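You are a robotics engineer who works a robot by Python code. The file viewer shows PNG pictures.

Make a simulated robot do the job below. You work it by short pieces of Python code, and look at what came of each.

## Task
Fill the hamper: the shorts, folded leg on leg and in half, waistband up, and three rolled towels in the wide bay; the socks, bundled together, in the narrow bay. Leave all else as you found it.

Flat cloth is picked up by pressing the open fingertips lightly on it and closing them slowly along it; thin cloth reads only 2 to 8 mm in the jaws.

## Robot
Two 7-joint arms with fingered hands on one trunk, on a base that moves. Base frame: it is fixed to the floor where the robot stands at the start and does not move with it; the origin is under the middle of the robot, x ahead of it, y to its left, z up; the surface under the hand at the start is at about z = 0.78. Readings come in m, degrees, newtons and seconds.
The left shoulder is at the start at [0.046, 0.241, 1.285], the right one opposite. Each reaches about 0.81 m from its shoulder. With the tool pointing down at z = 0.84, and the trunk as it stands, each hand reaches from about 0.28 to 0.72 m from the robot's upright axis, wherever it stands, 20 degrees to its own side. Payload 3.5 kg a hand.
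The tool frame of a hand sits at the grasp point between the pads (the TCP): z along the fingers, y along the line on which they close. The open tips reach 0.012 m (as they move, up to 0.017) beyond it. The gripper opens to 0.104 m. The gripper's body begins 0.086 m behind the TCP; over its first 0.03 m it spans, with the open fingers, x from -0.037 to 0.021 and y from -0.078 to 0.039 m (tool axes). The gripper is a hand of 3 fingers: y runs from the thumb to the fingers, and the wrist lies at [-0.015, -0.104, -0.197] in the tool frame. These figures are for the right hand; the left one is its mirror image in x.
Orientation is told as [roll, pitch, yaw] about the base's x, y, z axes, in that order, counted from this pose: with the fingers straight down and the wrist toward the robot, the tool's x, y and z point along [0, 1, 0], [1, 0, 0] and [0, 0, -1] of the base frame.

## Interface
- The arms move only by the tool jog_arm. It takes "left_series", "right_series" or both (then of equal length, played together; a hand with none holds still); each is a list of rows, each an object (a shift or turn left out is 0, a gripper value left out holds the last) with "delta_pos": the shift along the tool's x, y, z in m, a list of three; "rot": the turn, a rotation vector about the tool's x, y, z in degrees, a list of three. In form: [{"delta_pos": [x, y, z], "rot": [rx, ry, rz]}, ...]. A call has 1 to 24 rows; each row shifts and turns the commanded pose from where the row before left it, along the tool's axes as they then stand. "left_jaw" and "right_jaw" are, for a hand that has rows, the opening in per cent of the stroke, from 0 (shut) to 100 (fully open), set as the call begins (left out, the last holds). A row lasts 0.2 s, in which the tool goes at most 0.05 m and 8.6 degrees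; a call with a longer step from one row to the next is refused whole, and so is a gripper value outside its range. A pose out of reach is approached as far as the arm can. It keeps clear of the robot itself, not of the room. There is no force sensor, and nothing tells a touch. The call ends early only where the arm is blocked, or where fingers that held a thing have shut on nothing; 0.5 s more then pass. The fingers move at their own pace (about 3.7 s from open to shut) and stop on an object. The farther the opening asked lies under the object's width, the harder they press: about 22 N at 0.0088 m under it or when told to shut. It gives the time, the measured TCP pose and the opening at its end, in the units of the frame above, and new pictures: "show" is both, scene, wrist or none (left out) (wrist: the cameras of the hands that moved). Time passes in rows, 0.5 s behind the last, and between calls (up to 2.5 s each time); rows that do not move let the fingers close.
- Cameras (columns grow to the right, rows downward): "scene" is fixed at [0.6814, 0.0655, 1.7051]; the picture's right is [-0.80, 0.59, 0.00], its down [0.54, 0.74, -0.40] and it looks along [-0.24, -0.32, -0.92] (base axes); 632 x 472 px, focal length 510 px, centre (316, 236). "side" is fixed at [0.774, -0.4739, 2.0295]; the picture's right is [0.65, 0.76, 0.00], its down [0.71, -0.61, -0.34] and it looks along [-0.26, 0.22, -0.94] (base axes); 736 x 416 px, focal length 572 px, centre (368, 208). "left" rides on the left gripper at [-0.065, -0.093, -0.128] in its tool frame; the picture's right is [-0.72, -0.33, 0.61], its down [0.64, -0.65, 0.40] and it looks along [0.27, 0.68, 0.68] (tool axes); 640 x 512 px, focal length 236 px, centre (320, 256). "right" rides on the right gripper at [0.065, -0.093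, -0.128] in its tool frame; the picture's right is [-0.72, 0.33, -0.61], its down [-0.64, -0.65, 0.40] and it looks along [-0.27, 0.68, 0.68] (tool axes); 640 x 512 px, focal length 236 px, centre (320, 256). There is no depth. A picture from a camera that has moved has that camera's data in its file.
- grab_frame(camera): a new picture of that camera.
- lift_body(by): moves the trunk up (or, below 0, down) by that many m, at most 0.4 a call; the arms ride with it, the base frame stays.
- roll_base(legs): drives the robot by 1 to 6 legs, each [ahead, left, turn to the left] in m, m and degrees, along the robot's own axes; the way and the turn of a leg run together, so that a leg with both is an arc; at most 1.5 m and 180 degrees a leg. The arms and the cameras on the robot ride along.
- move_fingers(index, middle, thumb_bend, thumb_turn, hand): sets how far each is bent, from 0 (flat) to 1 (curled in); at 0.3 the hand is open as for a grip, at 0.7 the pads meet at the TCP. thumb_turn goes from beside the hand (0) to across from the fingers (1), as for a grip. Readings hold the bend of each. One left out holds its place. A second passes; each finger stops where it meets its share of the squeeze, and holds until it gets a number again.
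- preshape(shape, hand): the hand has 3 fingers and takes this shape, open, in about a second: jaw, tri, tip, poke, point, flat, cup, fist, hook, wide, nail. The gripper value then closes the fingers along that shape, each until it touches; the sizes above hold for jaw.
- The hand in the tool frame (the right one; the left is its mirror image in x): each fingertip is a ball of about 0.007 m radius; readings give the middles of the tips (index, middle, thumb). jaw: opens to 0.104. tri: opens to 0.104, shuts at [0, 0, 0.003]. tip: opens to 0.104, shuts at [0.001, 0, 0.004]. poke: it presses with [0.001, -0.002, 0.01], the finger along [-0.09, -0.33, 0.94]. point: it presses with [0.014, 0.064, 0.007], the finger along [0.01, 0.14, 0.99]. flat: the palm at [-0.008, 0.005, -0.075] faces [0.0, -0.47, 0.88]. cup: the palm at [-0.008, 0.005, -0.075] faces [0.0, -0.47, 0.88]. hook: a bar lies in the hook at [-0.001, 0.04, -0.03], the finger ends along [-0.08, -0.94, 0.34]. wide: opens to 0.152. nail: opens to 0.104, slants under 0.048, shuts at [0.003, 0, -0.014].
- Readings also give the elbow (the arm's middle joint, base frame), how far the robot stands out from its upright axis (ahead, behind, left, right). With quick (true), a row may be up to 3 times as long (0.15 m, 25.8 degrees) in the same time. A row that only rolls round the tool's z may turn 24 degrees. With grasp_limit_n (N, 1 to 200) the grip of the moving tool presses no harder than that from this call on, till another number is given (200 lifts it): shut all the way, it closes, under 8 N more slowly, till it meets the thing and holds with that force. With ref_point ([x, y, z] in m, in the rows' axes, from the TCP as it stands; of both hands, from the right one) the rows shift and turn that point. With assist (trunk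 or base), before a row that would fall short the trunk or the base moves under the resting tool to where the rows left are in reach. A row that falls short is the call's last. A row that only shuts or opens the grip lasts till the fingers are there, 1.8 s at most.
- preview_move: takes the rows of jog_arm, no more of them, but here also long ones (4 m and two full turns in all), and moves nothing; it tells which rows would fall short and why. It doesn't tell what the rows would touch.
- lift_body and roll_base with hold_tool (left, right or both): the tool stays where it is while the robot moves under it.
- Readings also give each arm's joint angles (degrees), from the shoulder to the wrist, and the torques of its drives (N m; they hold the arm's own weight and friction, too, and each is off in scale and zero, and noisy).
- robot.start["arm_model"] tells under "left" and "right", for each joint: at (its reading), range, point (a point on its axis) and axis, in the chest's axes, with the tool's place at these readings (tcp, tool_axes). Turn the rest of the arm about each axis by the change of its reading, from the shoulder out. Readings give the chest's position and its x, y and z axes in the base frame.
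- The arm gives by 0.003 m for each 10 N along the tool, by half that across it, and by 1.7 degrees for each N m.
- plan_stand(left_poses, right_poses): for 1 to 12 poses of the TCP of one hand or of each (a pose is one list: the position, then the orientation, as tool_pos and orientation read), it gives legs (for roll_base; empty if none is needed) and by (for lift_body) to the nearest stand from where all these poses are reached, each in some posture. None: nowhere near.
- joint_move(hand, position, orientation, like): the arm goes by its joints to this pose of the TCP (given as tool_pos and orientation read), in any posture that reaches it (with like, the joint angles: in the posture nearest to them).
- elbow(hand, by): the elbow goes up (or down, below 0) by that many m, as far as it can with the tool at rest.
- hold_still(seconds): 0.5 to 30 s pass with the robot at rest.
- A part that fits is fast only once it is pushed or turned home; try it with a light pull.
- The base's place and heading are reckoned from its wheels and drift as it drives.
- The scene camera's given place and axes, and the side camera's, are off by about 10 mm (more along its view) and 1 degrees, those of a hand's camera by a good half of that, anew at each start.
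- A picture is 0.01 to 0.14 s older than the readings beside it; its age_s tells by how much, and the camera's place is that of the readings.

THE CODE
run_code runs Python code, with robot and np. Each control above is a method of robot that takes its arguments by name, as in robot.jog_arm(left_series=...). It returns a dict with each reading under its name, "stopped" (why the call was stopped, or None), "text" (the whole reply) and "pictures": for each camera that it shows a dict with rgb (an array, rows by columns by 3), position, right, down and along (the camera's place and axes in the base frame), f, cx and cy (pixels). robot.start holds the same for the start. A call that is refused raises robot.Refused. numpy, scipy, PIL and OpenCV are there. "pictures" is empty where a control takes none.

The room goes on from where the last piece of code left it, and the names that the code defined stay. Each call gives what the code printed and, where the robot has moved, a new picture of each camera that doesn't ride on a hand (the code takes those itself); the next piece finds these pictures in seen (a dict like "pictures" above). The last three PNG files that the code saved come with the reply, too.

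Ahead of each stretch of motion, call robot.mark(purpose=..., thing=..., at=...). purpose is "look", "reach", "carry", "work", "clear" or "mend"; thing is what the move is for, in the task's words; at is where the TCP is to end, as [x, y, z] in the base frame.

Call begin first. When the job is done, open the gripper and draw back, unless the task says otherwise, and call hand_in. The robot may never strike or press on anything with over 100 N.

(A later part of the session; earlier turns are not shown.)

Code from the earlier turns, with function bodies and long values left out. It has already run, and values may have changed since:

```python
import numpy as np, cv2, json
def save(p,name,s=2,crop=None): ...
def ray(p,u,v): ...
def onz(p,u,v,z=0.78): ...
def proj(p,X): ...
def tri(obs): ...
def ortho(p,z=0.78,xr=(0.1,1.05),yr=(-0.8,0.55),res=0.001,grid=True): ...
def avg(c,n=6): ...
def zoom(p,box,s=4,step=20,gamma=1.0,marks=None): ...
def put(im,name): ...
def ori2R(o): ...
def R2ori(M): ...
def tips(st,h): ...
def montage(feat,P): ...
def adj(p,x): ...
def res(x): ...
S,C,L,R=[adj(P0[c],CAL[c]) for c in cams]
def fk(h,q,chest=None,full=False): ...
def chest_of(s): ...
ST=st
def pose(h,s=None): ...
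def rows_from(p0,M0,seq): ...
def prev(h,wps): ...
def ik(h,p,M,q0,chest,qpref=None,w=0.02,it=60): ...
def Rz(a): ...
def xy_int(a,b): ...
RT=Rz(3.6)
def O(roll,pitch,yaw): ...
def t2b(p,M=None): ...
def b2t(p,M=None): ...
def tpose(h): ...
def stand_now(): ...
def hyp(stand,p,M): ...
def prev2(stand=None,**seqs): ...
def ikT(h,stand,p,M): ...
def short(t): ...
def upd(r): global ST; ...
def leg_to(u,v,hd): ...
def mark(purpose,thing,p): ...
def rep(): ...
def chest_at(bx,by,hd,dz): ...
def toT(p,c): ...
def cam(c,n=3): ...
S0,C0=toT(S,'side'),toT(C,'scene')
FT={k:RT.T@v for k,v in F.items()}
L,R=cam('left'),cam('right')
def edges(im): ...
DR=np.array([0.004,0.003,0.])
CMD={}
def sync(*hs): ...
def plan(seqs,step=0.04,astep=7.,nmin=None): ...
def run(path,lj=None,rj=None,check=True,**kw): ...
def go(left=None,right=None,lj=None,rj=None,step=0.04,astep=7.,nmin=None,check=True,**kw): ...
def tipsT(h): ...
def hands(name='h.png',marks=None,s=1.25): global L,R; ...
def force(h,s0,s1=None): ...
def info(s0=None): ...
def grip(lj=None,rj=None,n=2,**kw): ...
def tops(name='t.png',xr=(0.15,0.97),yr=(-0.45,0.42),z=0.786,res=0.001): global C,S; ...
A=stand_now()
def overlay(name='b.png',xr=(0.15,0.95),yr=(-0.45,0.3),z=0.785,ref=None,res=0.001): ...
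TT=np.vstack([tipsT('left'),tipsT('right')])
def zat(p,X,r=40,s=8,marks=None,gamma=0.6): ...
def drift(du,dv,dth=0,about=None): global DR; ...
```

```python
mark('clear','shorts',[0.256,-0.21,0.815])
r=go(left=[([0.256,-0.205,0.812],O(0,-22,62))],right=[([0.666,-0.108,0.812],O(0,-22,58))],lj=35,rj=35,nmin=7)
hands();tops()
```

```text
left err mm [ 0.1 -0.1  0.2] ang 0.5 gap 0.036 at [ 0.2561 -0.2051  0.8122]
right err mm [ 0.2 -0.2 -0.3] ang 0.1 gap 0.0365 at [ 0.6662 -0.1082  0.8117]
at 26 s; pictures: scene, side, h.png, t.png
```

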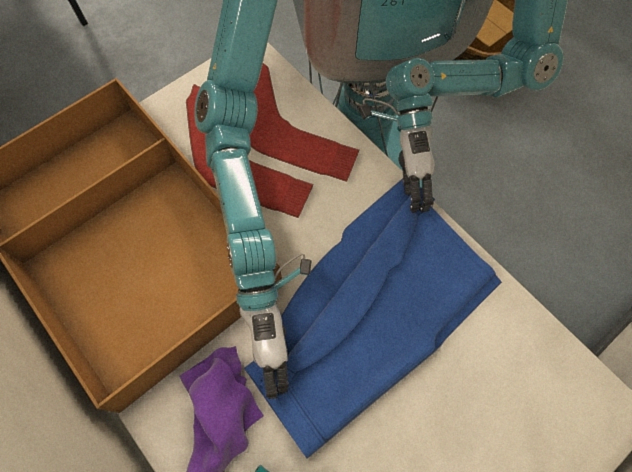

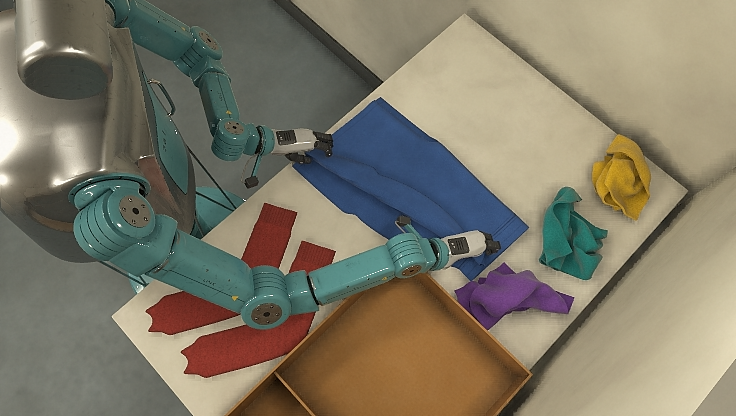

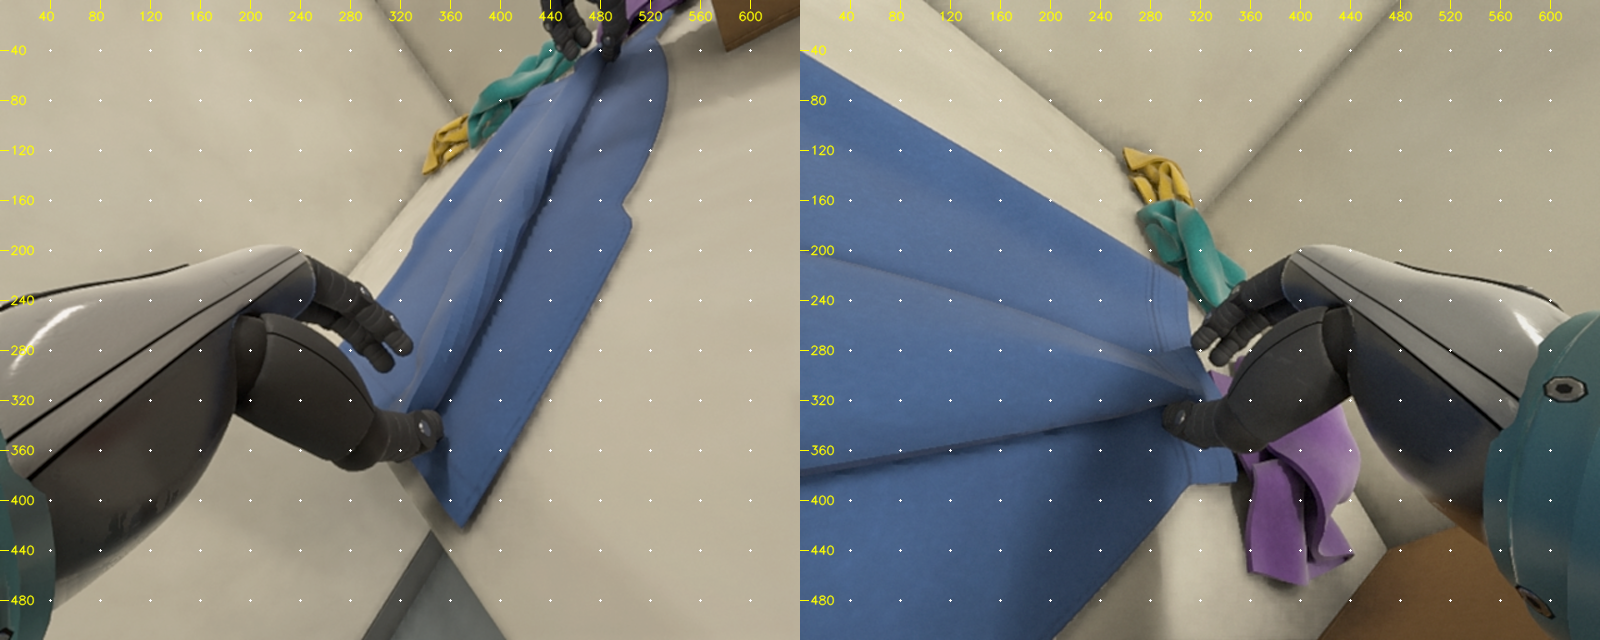

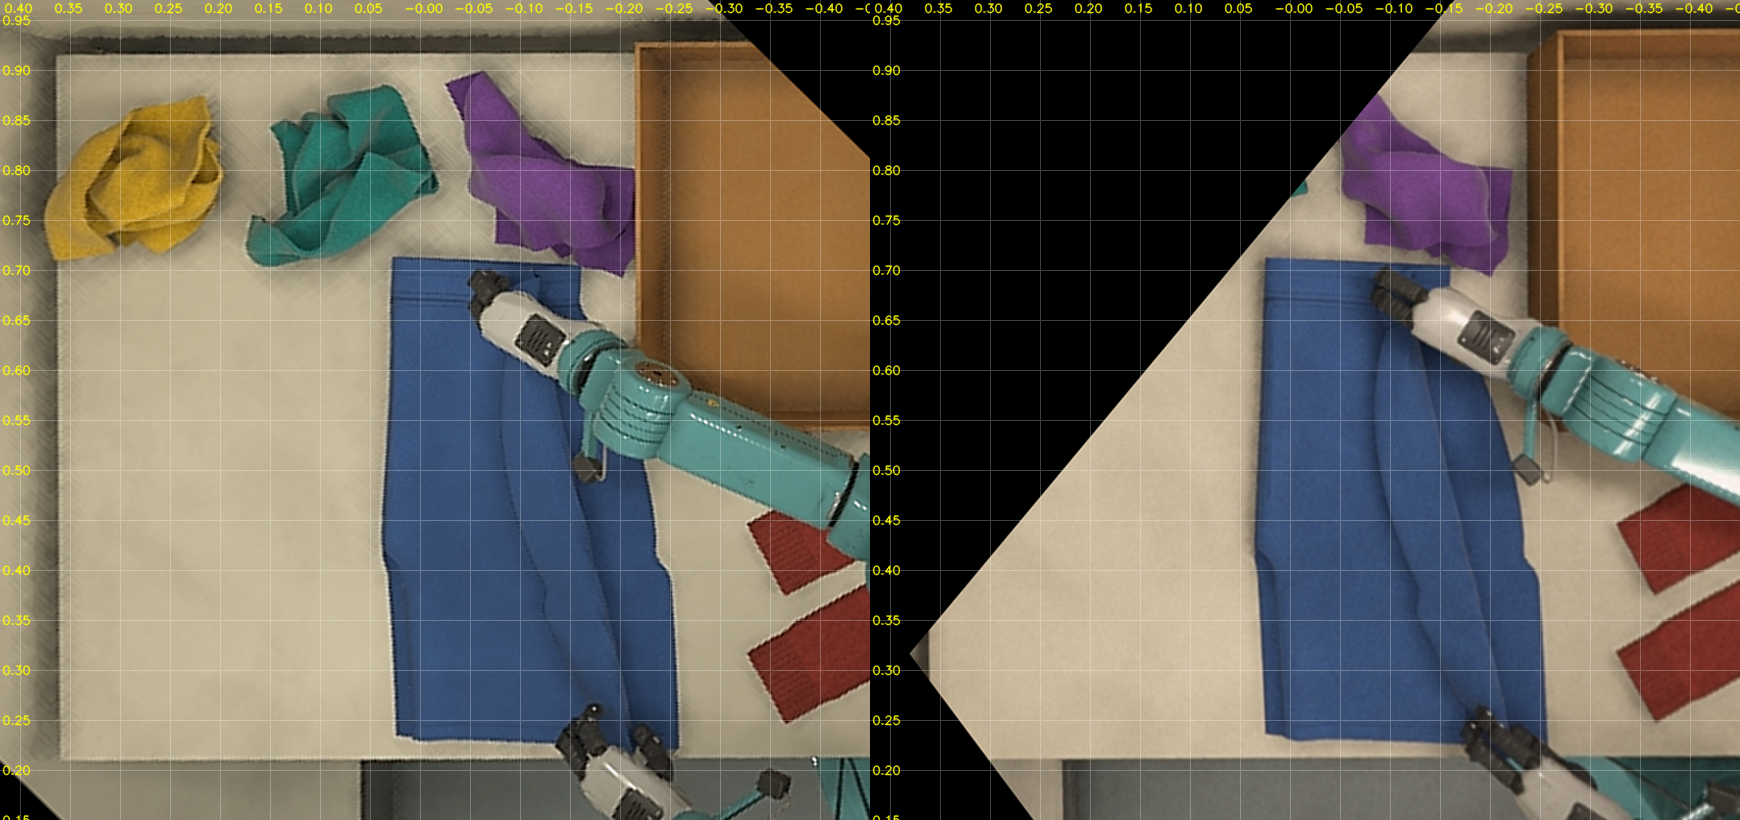

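```python
mark('work','shorts',[0.256,-0.28,0.85])
r=go(left=[([0.256,-0.198,0.808],O(0,0,60)),([0.256,-0.265,0.807],O(0,6,52)),([0.27,-0.28,0.85],O(0,6,48))],
     right=[([0.666,-0.103,0.808],O(0,0,56)),([0.668,-0.168,0.807],O(0,6,48)),([0.66,-0.175,0.85],O(0,6,45))],step=0.015)
hands();tops()
```

```text
left err mm [-0.2  0.3  0.3] ang 0.3 gap 0.0359 at [ 0.2698 -0.2797  0.8503]
right err mm [ 0.4 -0.3 -0.3] ang 0.3 gap 0.0367 at [ 0.6604 -0.1753  0.8497]
at 28 s; pictures: scene, side, h.png, t.png
```

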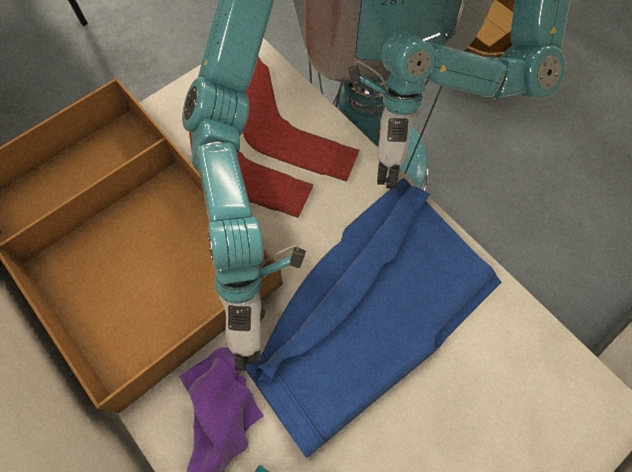

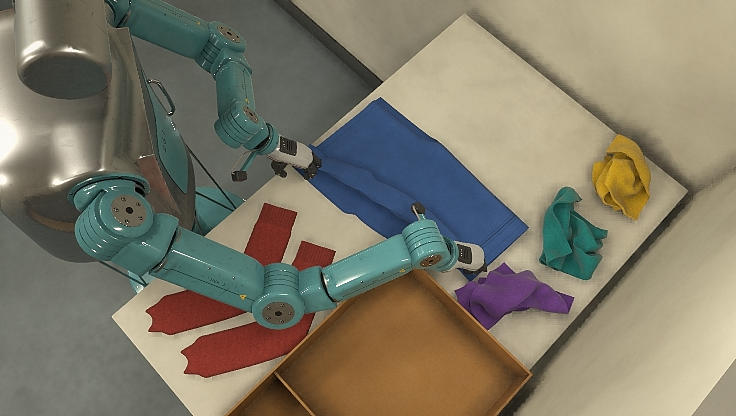

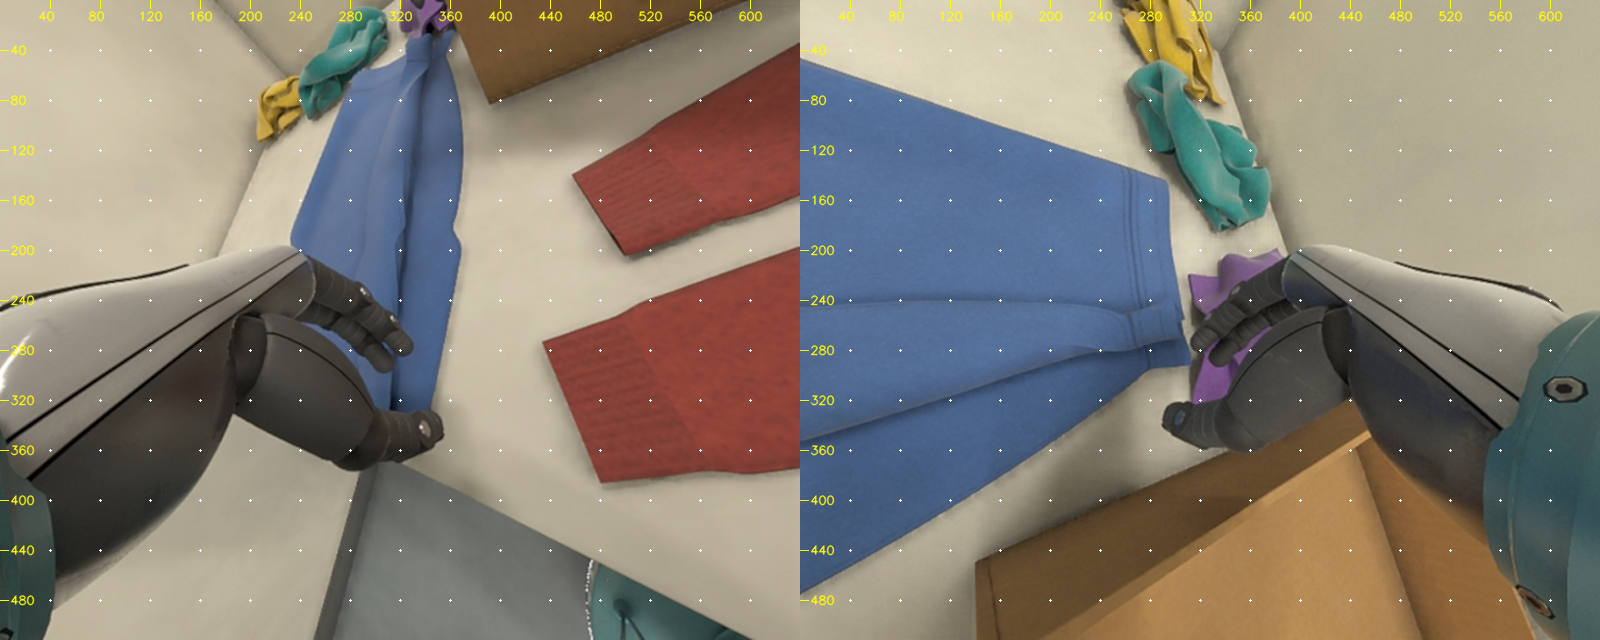

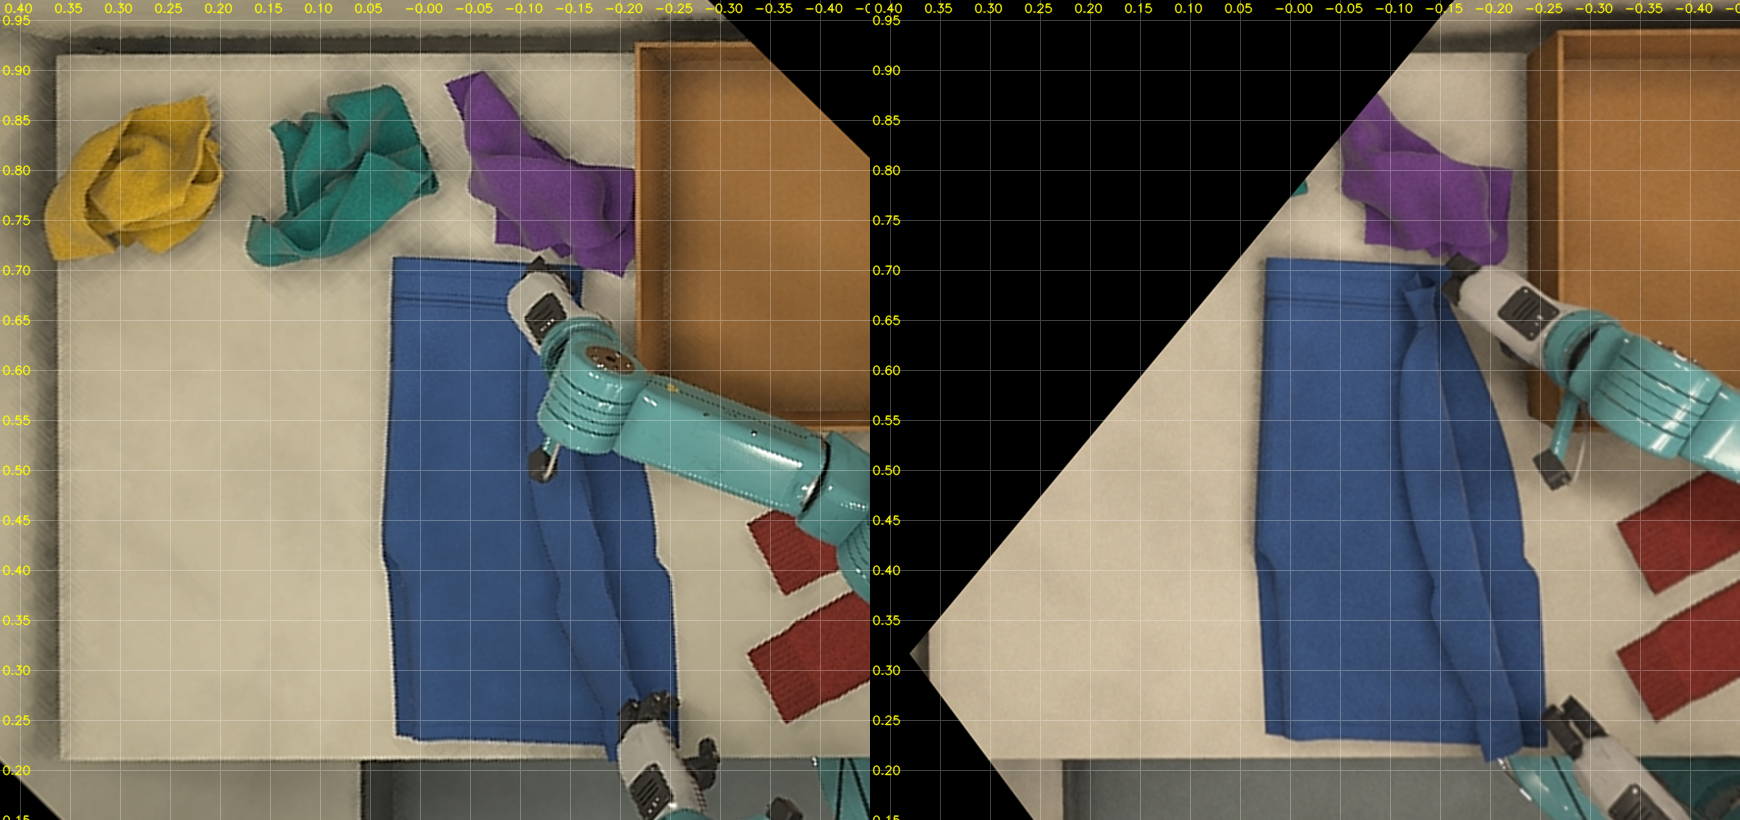

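```python
put(np.hstack([zoom(C,(230,170,520,470),3,20,0.7),zoom(R,(140,80,440,380),3,20,0.7)]),'a.png')
for nm,uv in dict(NL=(279,267),FL=(98,408),divN=(164,139),divF=(0,246),NR=(116,79)).items(): print(nm,onz(C0,*uv,0.8795).round(3))
print('div side',onz(S0,275,373,0.8795).round(3))
put(np.hstack([ortho(C0,0.8795,(0.5,0.97),(-0.85,-0.2)),ortho(C0,0.788,(0.5,0.97),(-0.85,-0.2))]),'b.png')
print(tri([(S,529,226),(C,309,457),(R,295,146)]))
```

```text
NL [ 0.555 -0.239  0.88 ]
FL [ 0.913 -0.237  0.88 ]
divN [ 0.564 -0.585  0.88 ]
divF [ 0.907 -0.584  0.88 ]
NR [ 0.559 -0.769  0.88 ]
div side [ 0.564 -0.592  0.88 ]
(array([0.7119025 , 0.02223518, 0.8010672 ]), [0.0013, 0.0048, 0.006])
at 28 s; pictures: a.png, b.png
```

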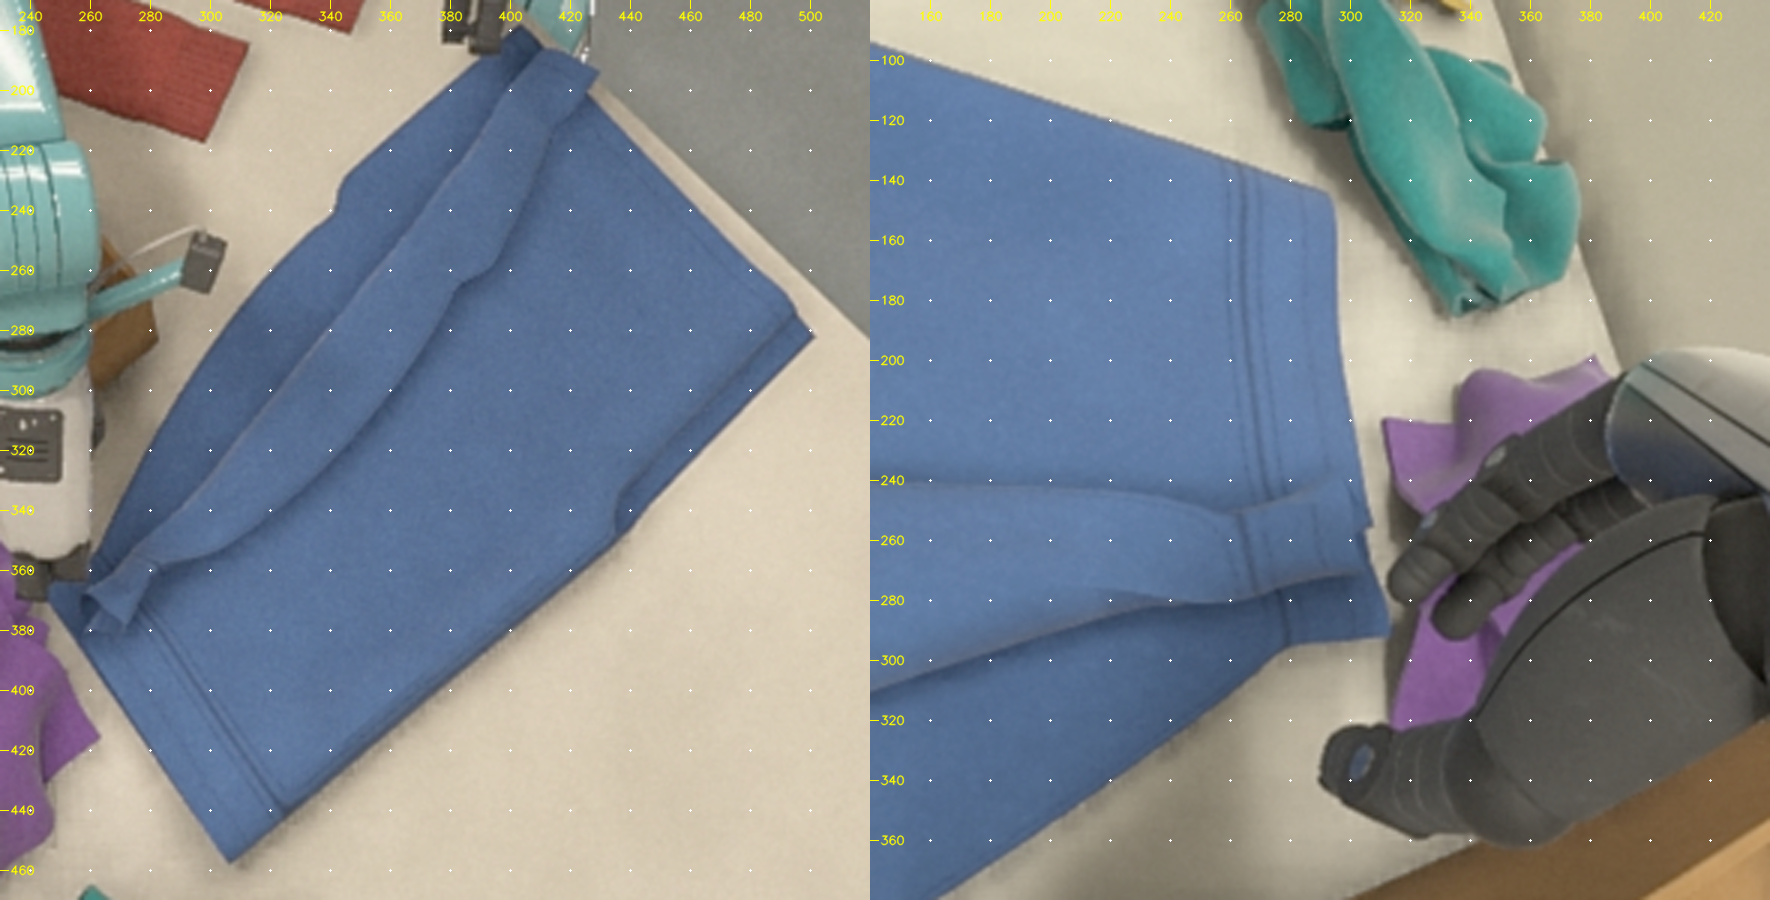

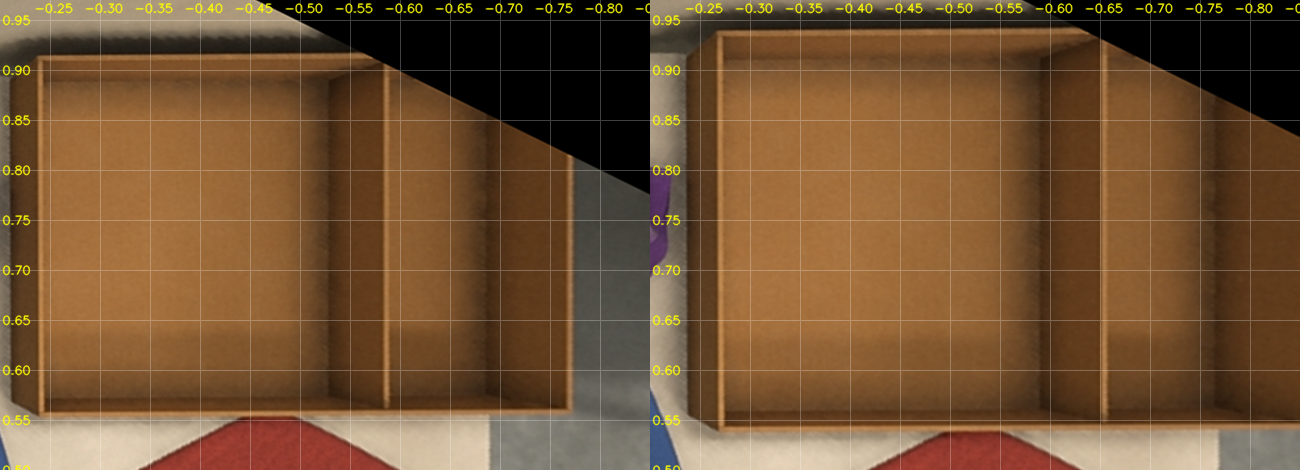

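```python
mark('mend','shorts',[0.465,-0.10,0.803])
r=go(left=[([0.265,-0.20,0.845],O(0,3,48)),([0.262,-0.178,0.806],O(0,3,48))],
     right=[([0.50,-0.105,0.85],O(0,-1,18)),([0.465,-0.098,0.806],O(0,-1,14))],rj=100,step=0.03)
if r:
    r=go(left=[([0.262,-0.205,0.8025],O(0,3,48)),([0.262,-0.245,0.8015],O(0,3,48))],
     right=[([0.467,-0.125,0.802],O(0,-1,14)),([0.471,-0.165,0.801],O(0,-1,14))],step=0.012)
    info();hands();tops()
```

```text
left err mm [-0.5  0.4 -0.4] ang 0.3 gap 0.0359 at [ 0.2615 -0.1776  0.8056]
right err mm [-0.5 -0.3 -0.6] ang 0.3 gap 0.1014 at [ 0.4645 -0.0983  0.8054]
left err mm [-0.7  0.2  0.5] ang 0.2 gap 0.0359 at [ 0.2613 -0.2448  0.802 ]
right err mm [-0.1  0.3  0.1] ang 0.3 gap 0.1014 at [ 0.4709 -0.1647  0.8011]
left tips [[-0.006, 0.0254, 0.0041], [0.0107, 0.024, 0.0044], [0.0001, -0.0256, 0.0029]] bend [0.56, 0.56, 0.57, 1.0] tipz [0.7895 0.7893 0.7935] F 
right tips [[0.0067, 0.0551, 0.0043], [-0.0107, 0.0583, 0.0039], [-0.0002, -0.0592, 0.0016]] bend [0.32, 0.3, 0.31, 0.97] tipz [0.791  0.7914 0.7913] F
at 32 s; pictures: scene, side, h.png, t.png
```

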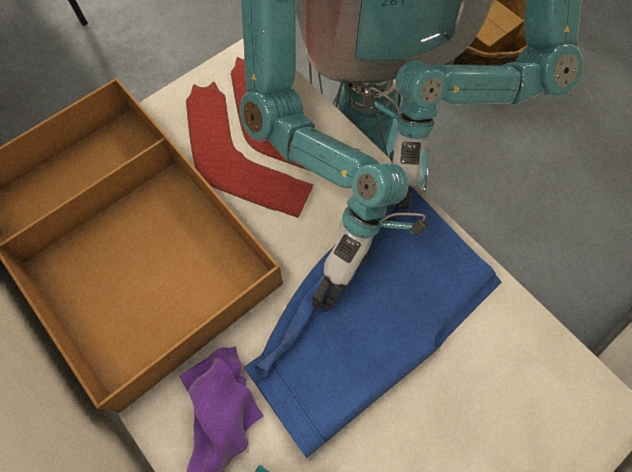

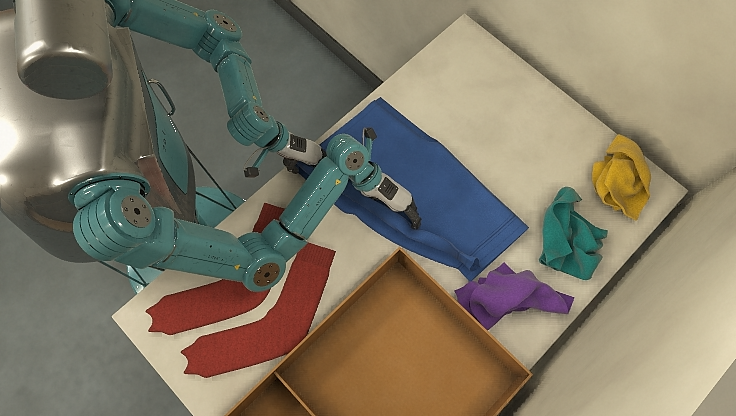

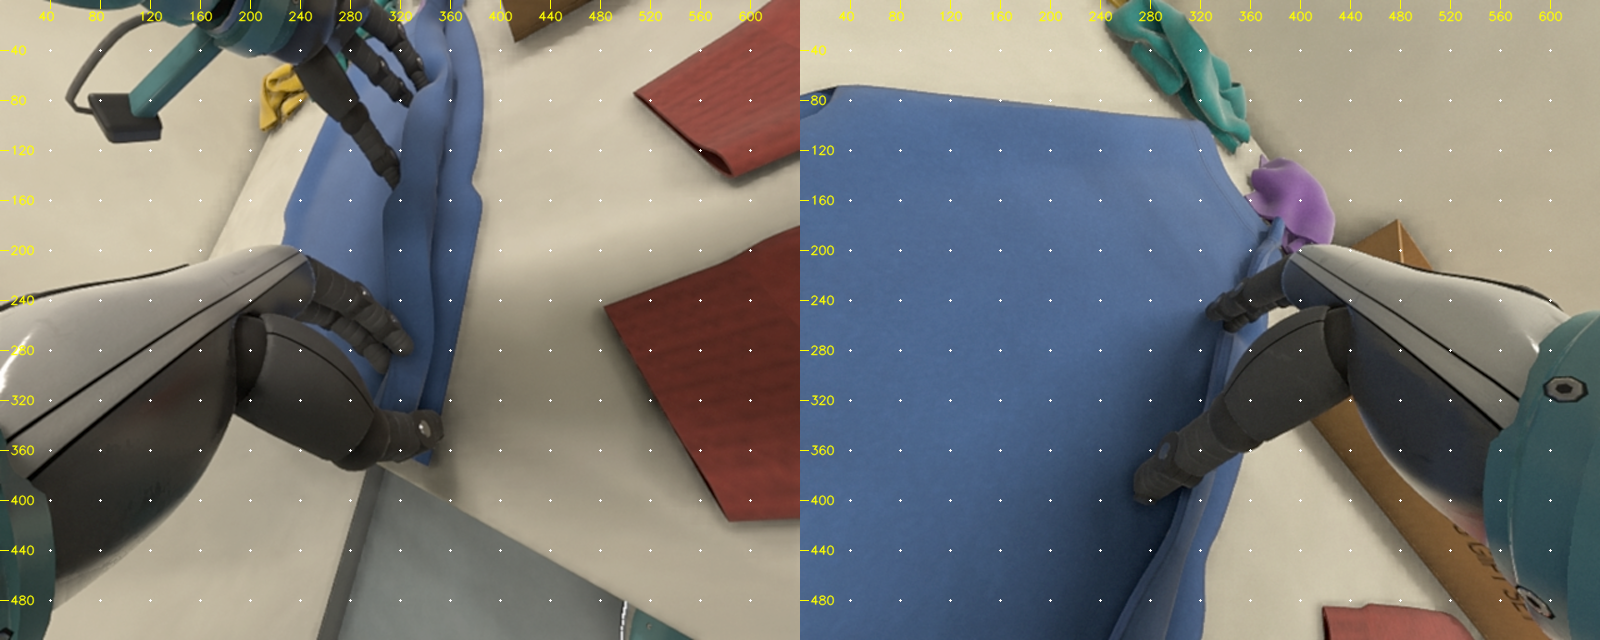

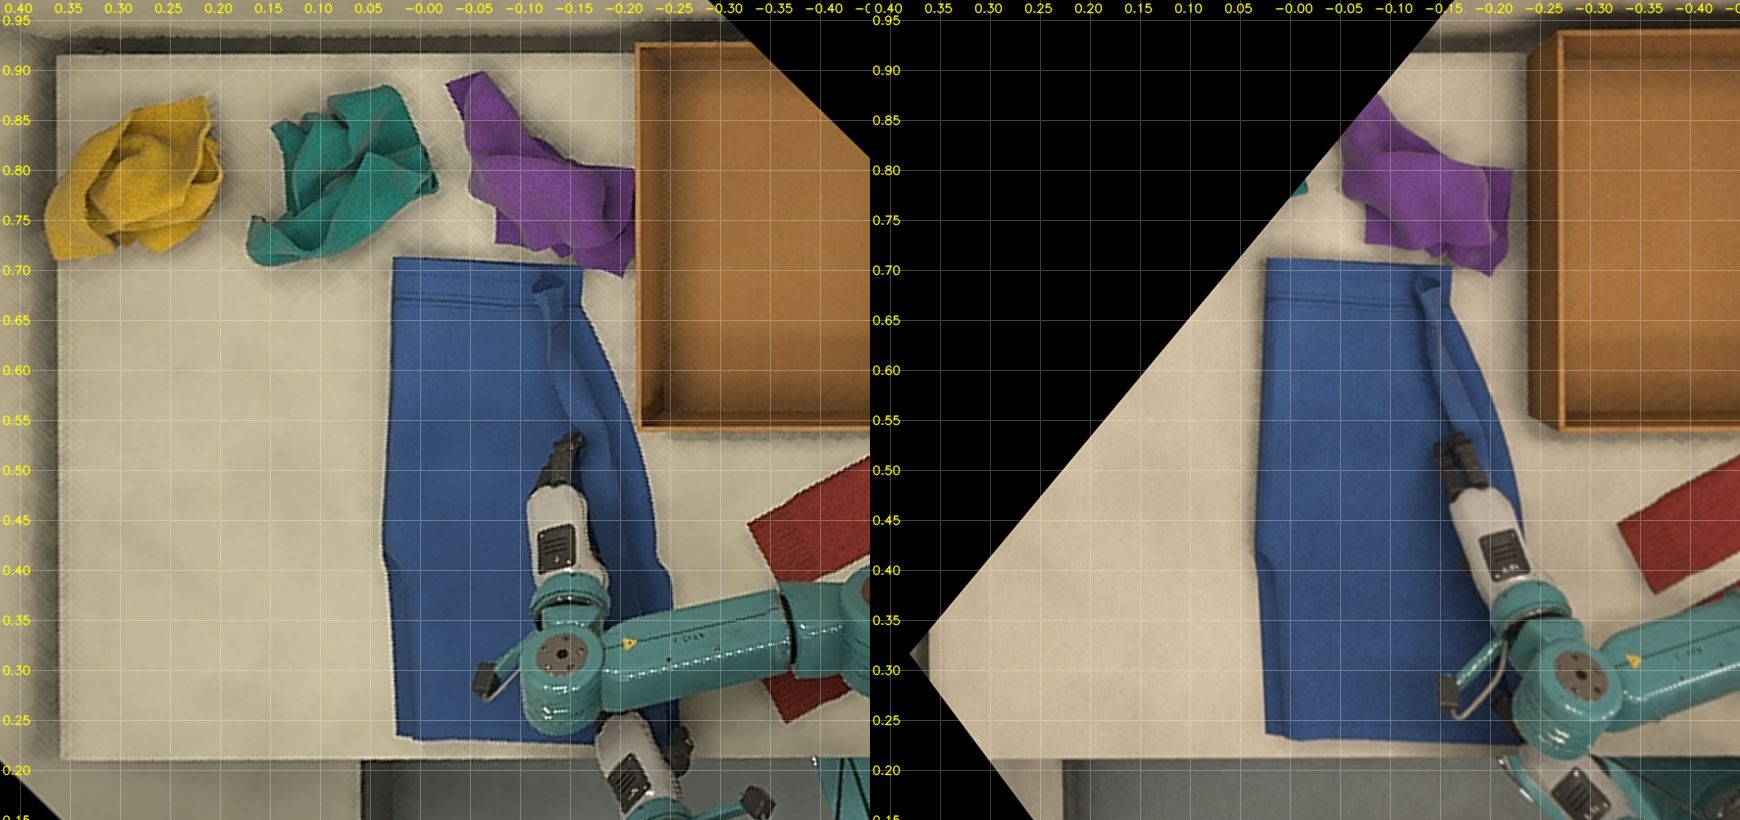

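```python
r=go(left=[([0.262,-0.27,0.8005],O(0,4,48)),([0.264,-0.302,0.8005],O(0,6,46)),([0.275,-0.312,0.84],O(0,6,44))],
     right=[([0.471,-0.20,0.7995],O(0,-1,14)),([0.468,-0.245,0.7995],O(0,-1,14)),([0.46,-0.262,0.85],O(0,-1,16))],step=[0.012,0.012,0.025])
hands();tops()
```

```text
left err mm [-0.7 -0.2  0.4] ang 0.1 gap 0.0355 at [ 0.2743 -0.3122  0.8404]
right err mm [-0.1  0.1  0.1] ang 0.4 gap 0.1014 at [ 0.4599 -0.2619  0.8501]
at 35 s; pictures: scene, side, h.png, t.png
```

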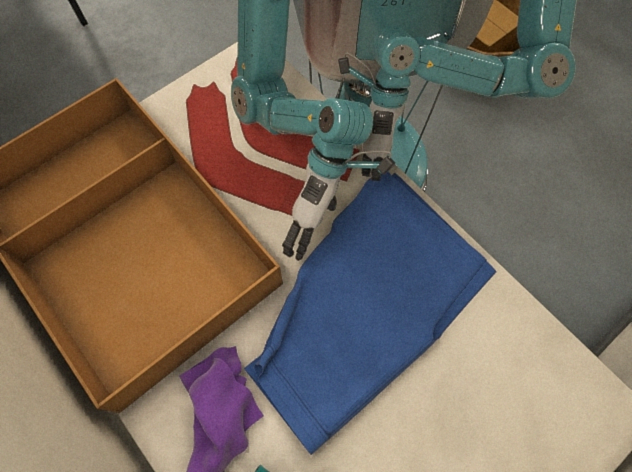

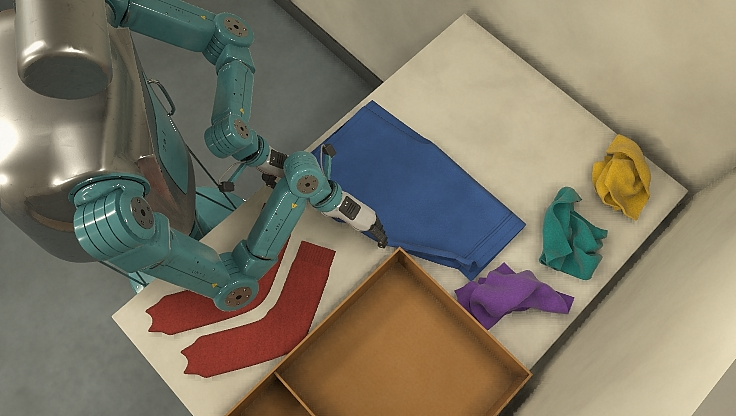

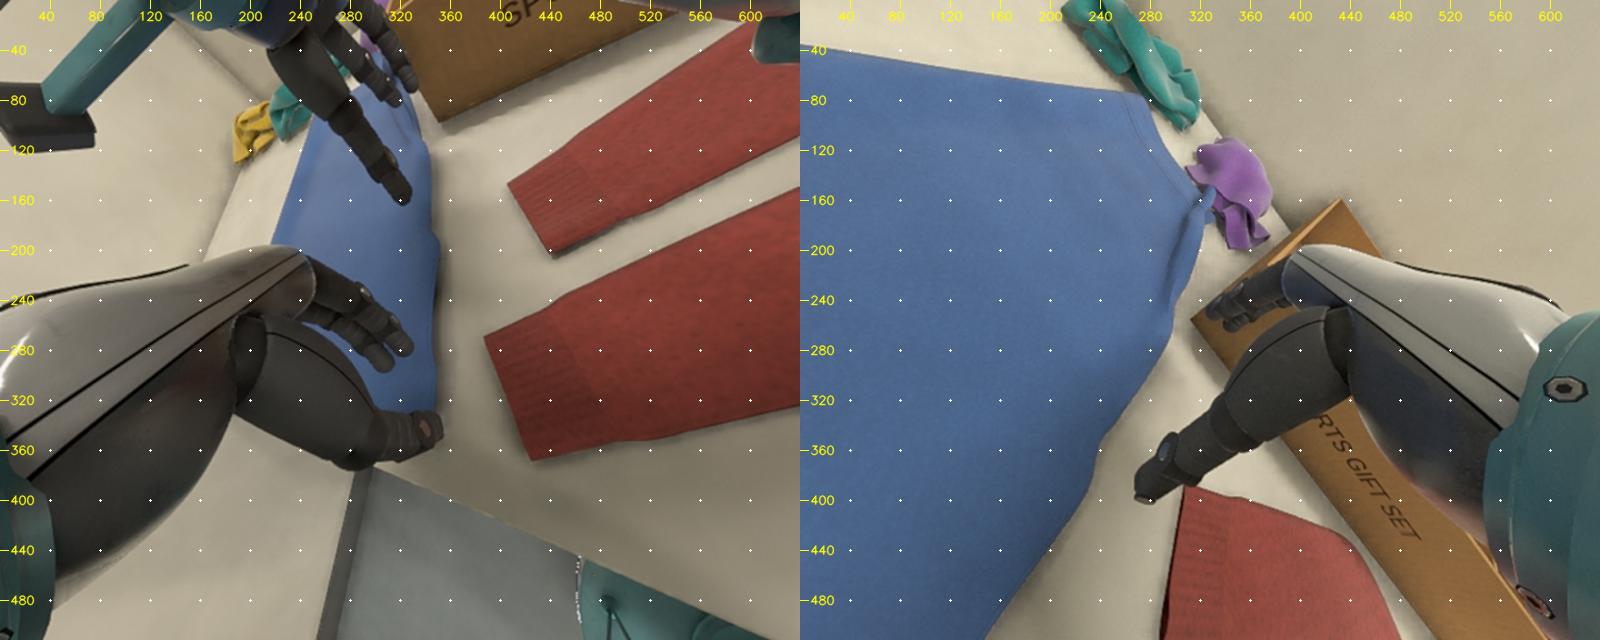

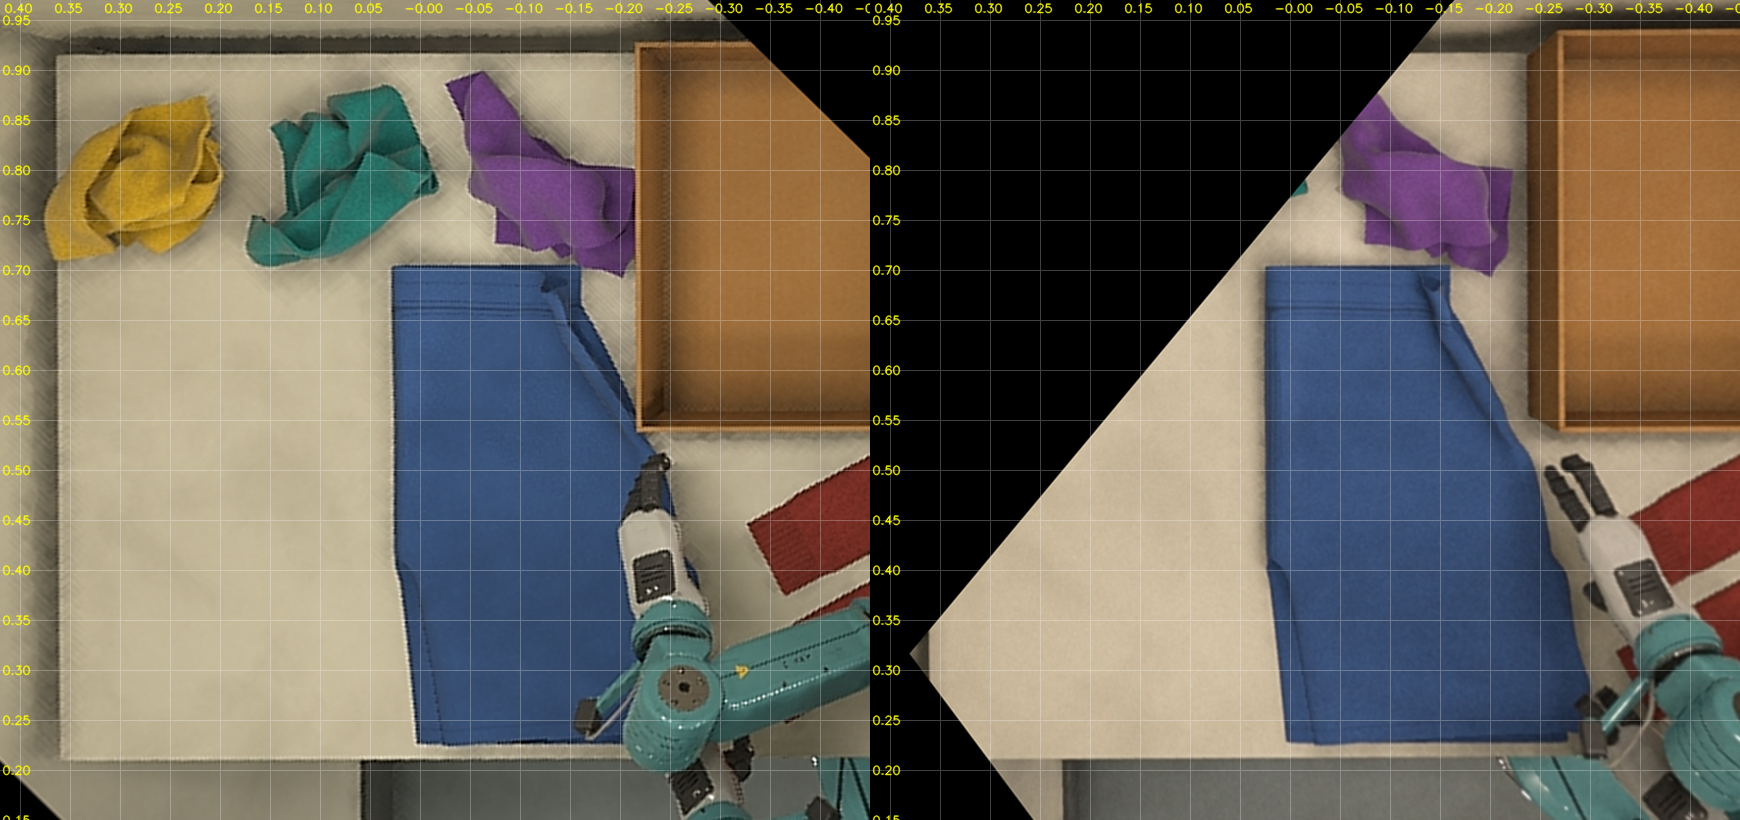

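```python
for u0,dz in ((0.02,-0.12),(0.04,-0.12),(0.04,-0.06)):
    A=(u0,-0.11,0,dz);B=(u0,-0.385,0,dz)
    Ls=[([0.465,0.0,0.88],O(0,0,0)),([0.465,0.0,0.794],O(0,0,0)),([0.52,0,1.0],O(0,-15,0)),([0.62,0,1.17],O(0,-35,0)),([0.87,-0.275,1.09],O(0,-40,0)),([0.80,-0.275,0.95],O(0,-30,0)),([0.655,-0.275,0.82],O(0,-10,0))]
    Rs=[(np.array(p)+[0,-0.215,0],M) for p,M in Ls]
    sts=[A]*4+[B]*3
    print(u0,dz,short(prev2(sts,left=Ls,right=Rs)))
    for (p,M),s_ in zip(Ls,sts): print('  ',*ikT('left',s_,p,M))
```

```text
0.02 -0.12 every row is in reach
   [  22.   -2.  -25.  130.  -12. -108.   19.] 0.0 [0.19 0.11 0.88] [0.36 0.02 1.08]
   [ 12.   1. -25. 122. -13. -89.  22.] 0.0 [0.14 0.13 0.86] [0.36 0.02 0.99]
   [  39.   -5.  -24.  131.  -14. -111.   15.] 0.0 [0.27 0.09 0.91] [0.37 0.02 1.16]
   [  64.   -5.  -20.  115.  -10. -100.   16.] 0.0 [0.36 0.1  1.01] [0.42 0.02 1.27]
   [ 87.  -8. -18.  28. -13. -32.  29.] 0.0002 [ 0.4  -0.19  1.13] [ 0.66 -0.26  1.17]
   [ 62.  -5. -18.  59. -12. -47.  25.] 0.0 [ 0.35 -0.18  1.  ] [ 0.61 -0.26  1.07]
   [ 39.  -1. -21.  85.  -8. -69.  22.] 0.0 [ 0.27 -0.16  0.91] [ 0.52 -0.26  1.  ]
0.04 -0.12 every row is in reach
   [  19.   -2.  -26.  134.  -14. -109.   18.] 0.0 [0.2  0.11 0.87] [0.36 0.02 1.08]
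   [  8.   1. -26. 125. -15. -90.  22.] 0.0 [0.14 0.12 0.86] [0.36 0.02 0.99]
   [  36.   -6.  -25.  135.  -17. -113.   14.] 0.0 [0.28 0.09 0.91] [0.37 0.02 1.16]
   [  63.   -5.  -20.  120.  -11. -104.   15.] 0.0 [0.38 0.09 1.01] [0.42 0.02 1.27]
   [ 79.  -6. -17.  45. -12. -41.  26.] 0.0 [ 0.41 -0.18  1.09] [ 0.66 -0.26  1.17]
   [ 57.  -4. -18.  67. -12. -51.  24.] 0.0 [ 0.36 -0.17  0.98] [ 0.61 -0.26  1.07]
   [ 35.  -1. -21.  91.  -9. -72.  22.] 0.0 [ 0.27 -0.16  0.9 ] [ 0.52 -0.26  1.  ]
0.04 -0.06 every row is in reach
   [ 11.   1. -26. 125. -13. -95.  22.] 0.0 [0.15 0.12 0.92] [0.36 0.02 1.08]
   [  4.   2. -25. 114. -14. -77.  24.] 0.0 [0.12 0.13 0.92] [0.36 0.02 0.99]
   [ 24.  -2. -25. 131. -16. -99.  17.] 0.0 [0.22 0.11 0.94] [0.37 0.02 1.16]
   [ 50.  -4. -21. 120. -13. -93.  16.] 0.0 [0.33 0.1  1.02] [0.42 0.02 1.27]
   [ 77.  -8. -16.  32. -19. -29.  33.] 0.0001 [ 0.39 -0.19  1.15] [ 0.66 -0.26  1.17]
   [ 54.  -6. -16.  54. -17. -38.  28.] 0.0 [ 0.34 -0.18  1.04] [ 0.61 -0.26  1.07]
   [ 32.  -2. -21.  78. -10. -59.  24.] 0.0 [ 0.26 -0.16  0.96] [ 0.52 -0.26  1.  ]
at 35 s; pictures: scene, side
```

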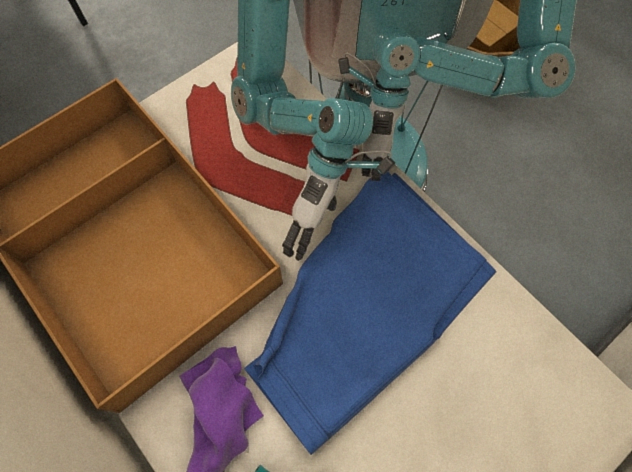

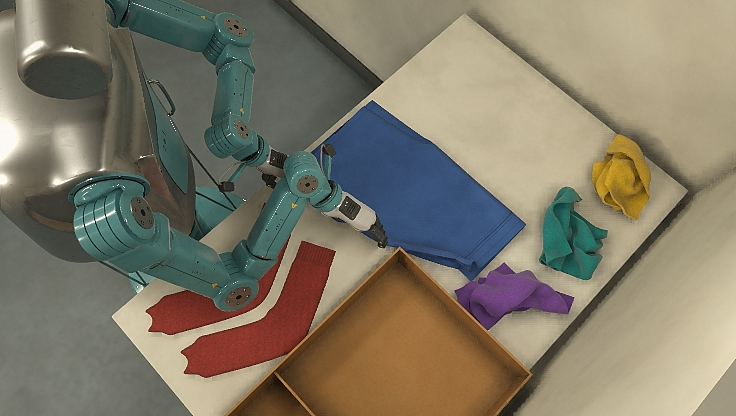

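```python
mark('reach','shorts',[0.635,-0.12,0.81])
upd(robot.lift_body(by=0.06));sync();rep();print(ST['stands out'])
if min(tpose(h)[0][2] for h in CMD)>0.897:
    upd(robot.roll_base(legs=[leg_to(0.03,-0.14,0)]));sync();rep();print(ST['stands out'])
    hands(marks=[FT['bNL'],FT['bFL'],FT['s2b'],FT['s2a'],FT['s1a'],FT['s1b']]);tops();overlay(yr=(-0.6,0.15))
```

```text
left [ 0.2748 -0.3107  0.8999] [-0.1  5.8 44.1] gap 0.0355 q [37.5, -9.0, -66.7, 105.4, 1.6, -105.1, 50.7] elbow [-0.04 -0.29  0.98]
right [ 0.4601 -0.2614  0.9085] [ 0.1 -0.8 16.2] gap 0.1014 q [20.8, -3.9, -6.5, 117.4, -33.0, -104.5, 37.6] elbow [ 0.28 -0.52  0.94]
stand [ 1.60e-02 -5.65e-01  6.34e+01 -6.00e-02] t 36.2
[0.52, 0.24, 0.3, 0.33]
left [ 0.3737 -0.2719  0.9006] [ -0.1   5.7 -21.4] gap 0.0355 q [37.5, -9.0, -66.9, 105.5, 1.6, -105.1, 50.9] elbow [0.26 0.02 0.98]
right [ 0.496  -0.4197  0.9096] [  0.3  -1.  -49.2] gap 0.1014 q [20.8, -3.9, -6.6, 117.5, -33.0, -104.6, 37.7] elbow [ 0.19 -0.36  0.94]
stand [ 0.035 -0.141 -2.1   -0.06 ] t 39.6
[0.52, 0.24, 0.3, 0.33]
at 40 s; pictures: scene, side, h.png, t.png, b.png
```

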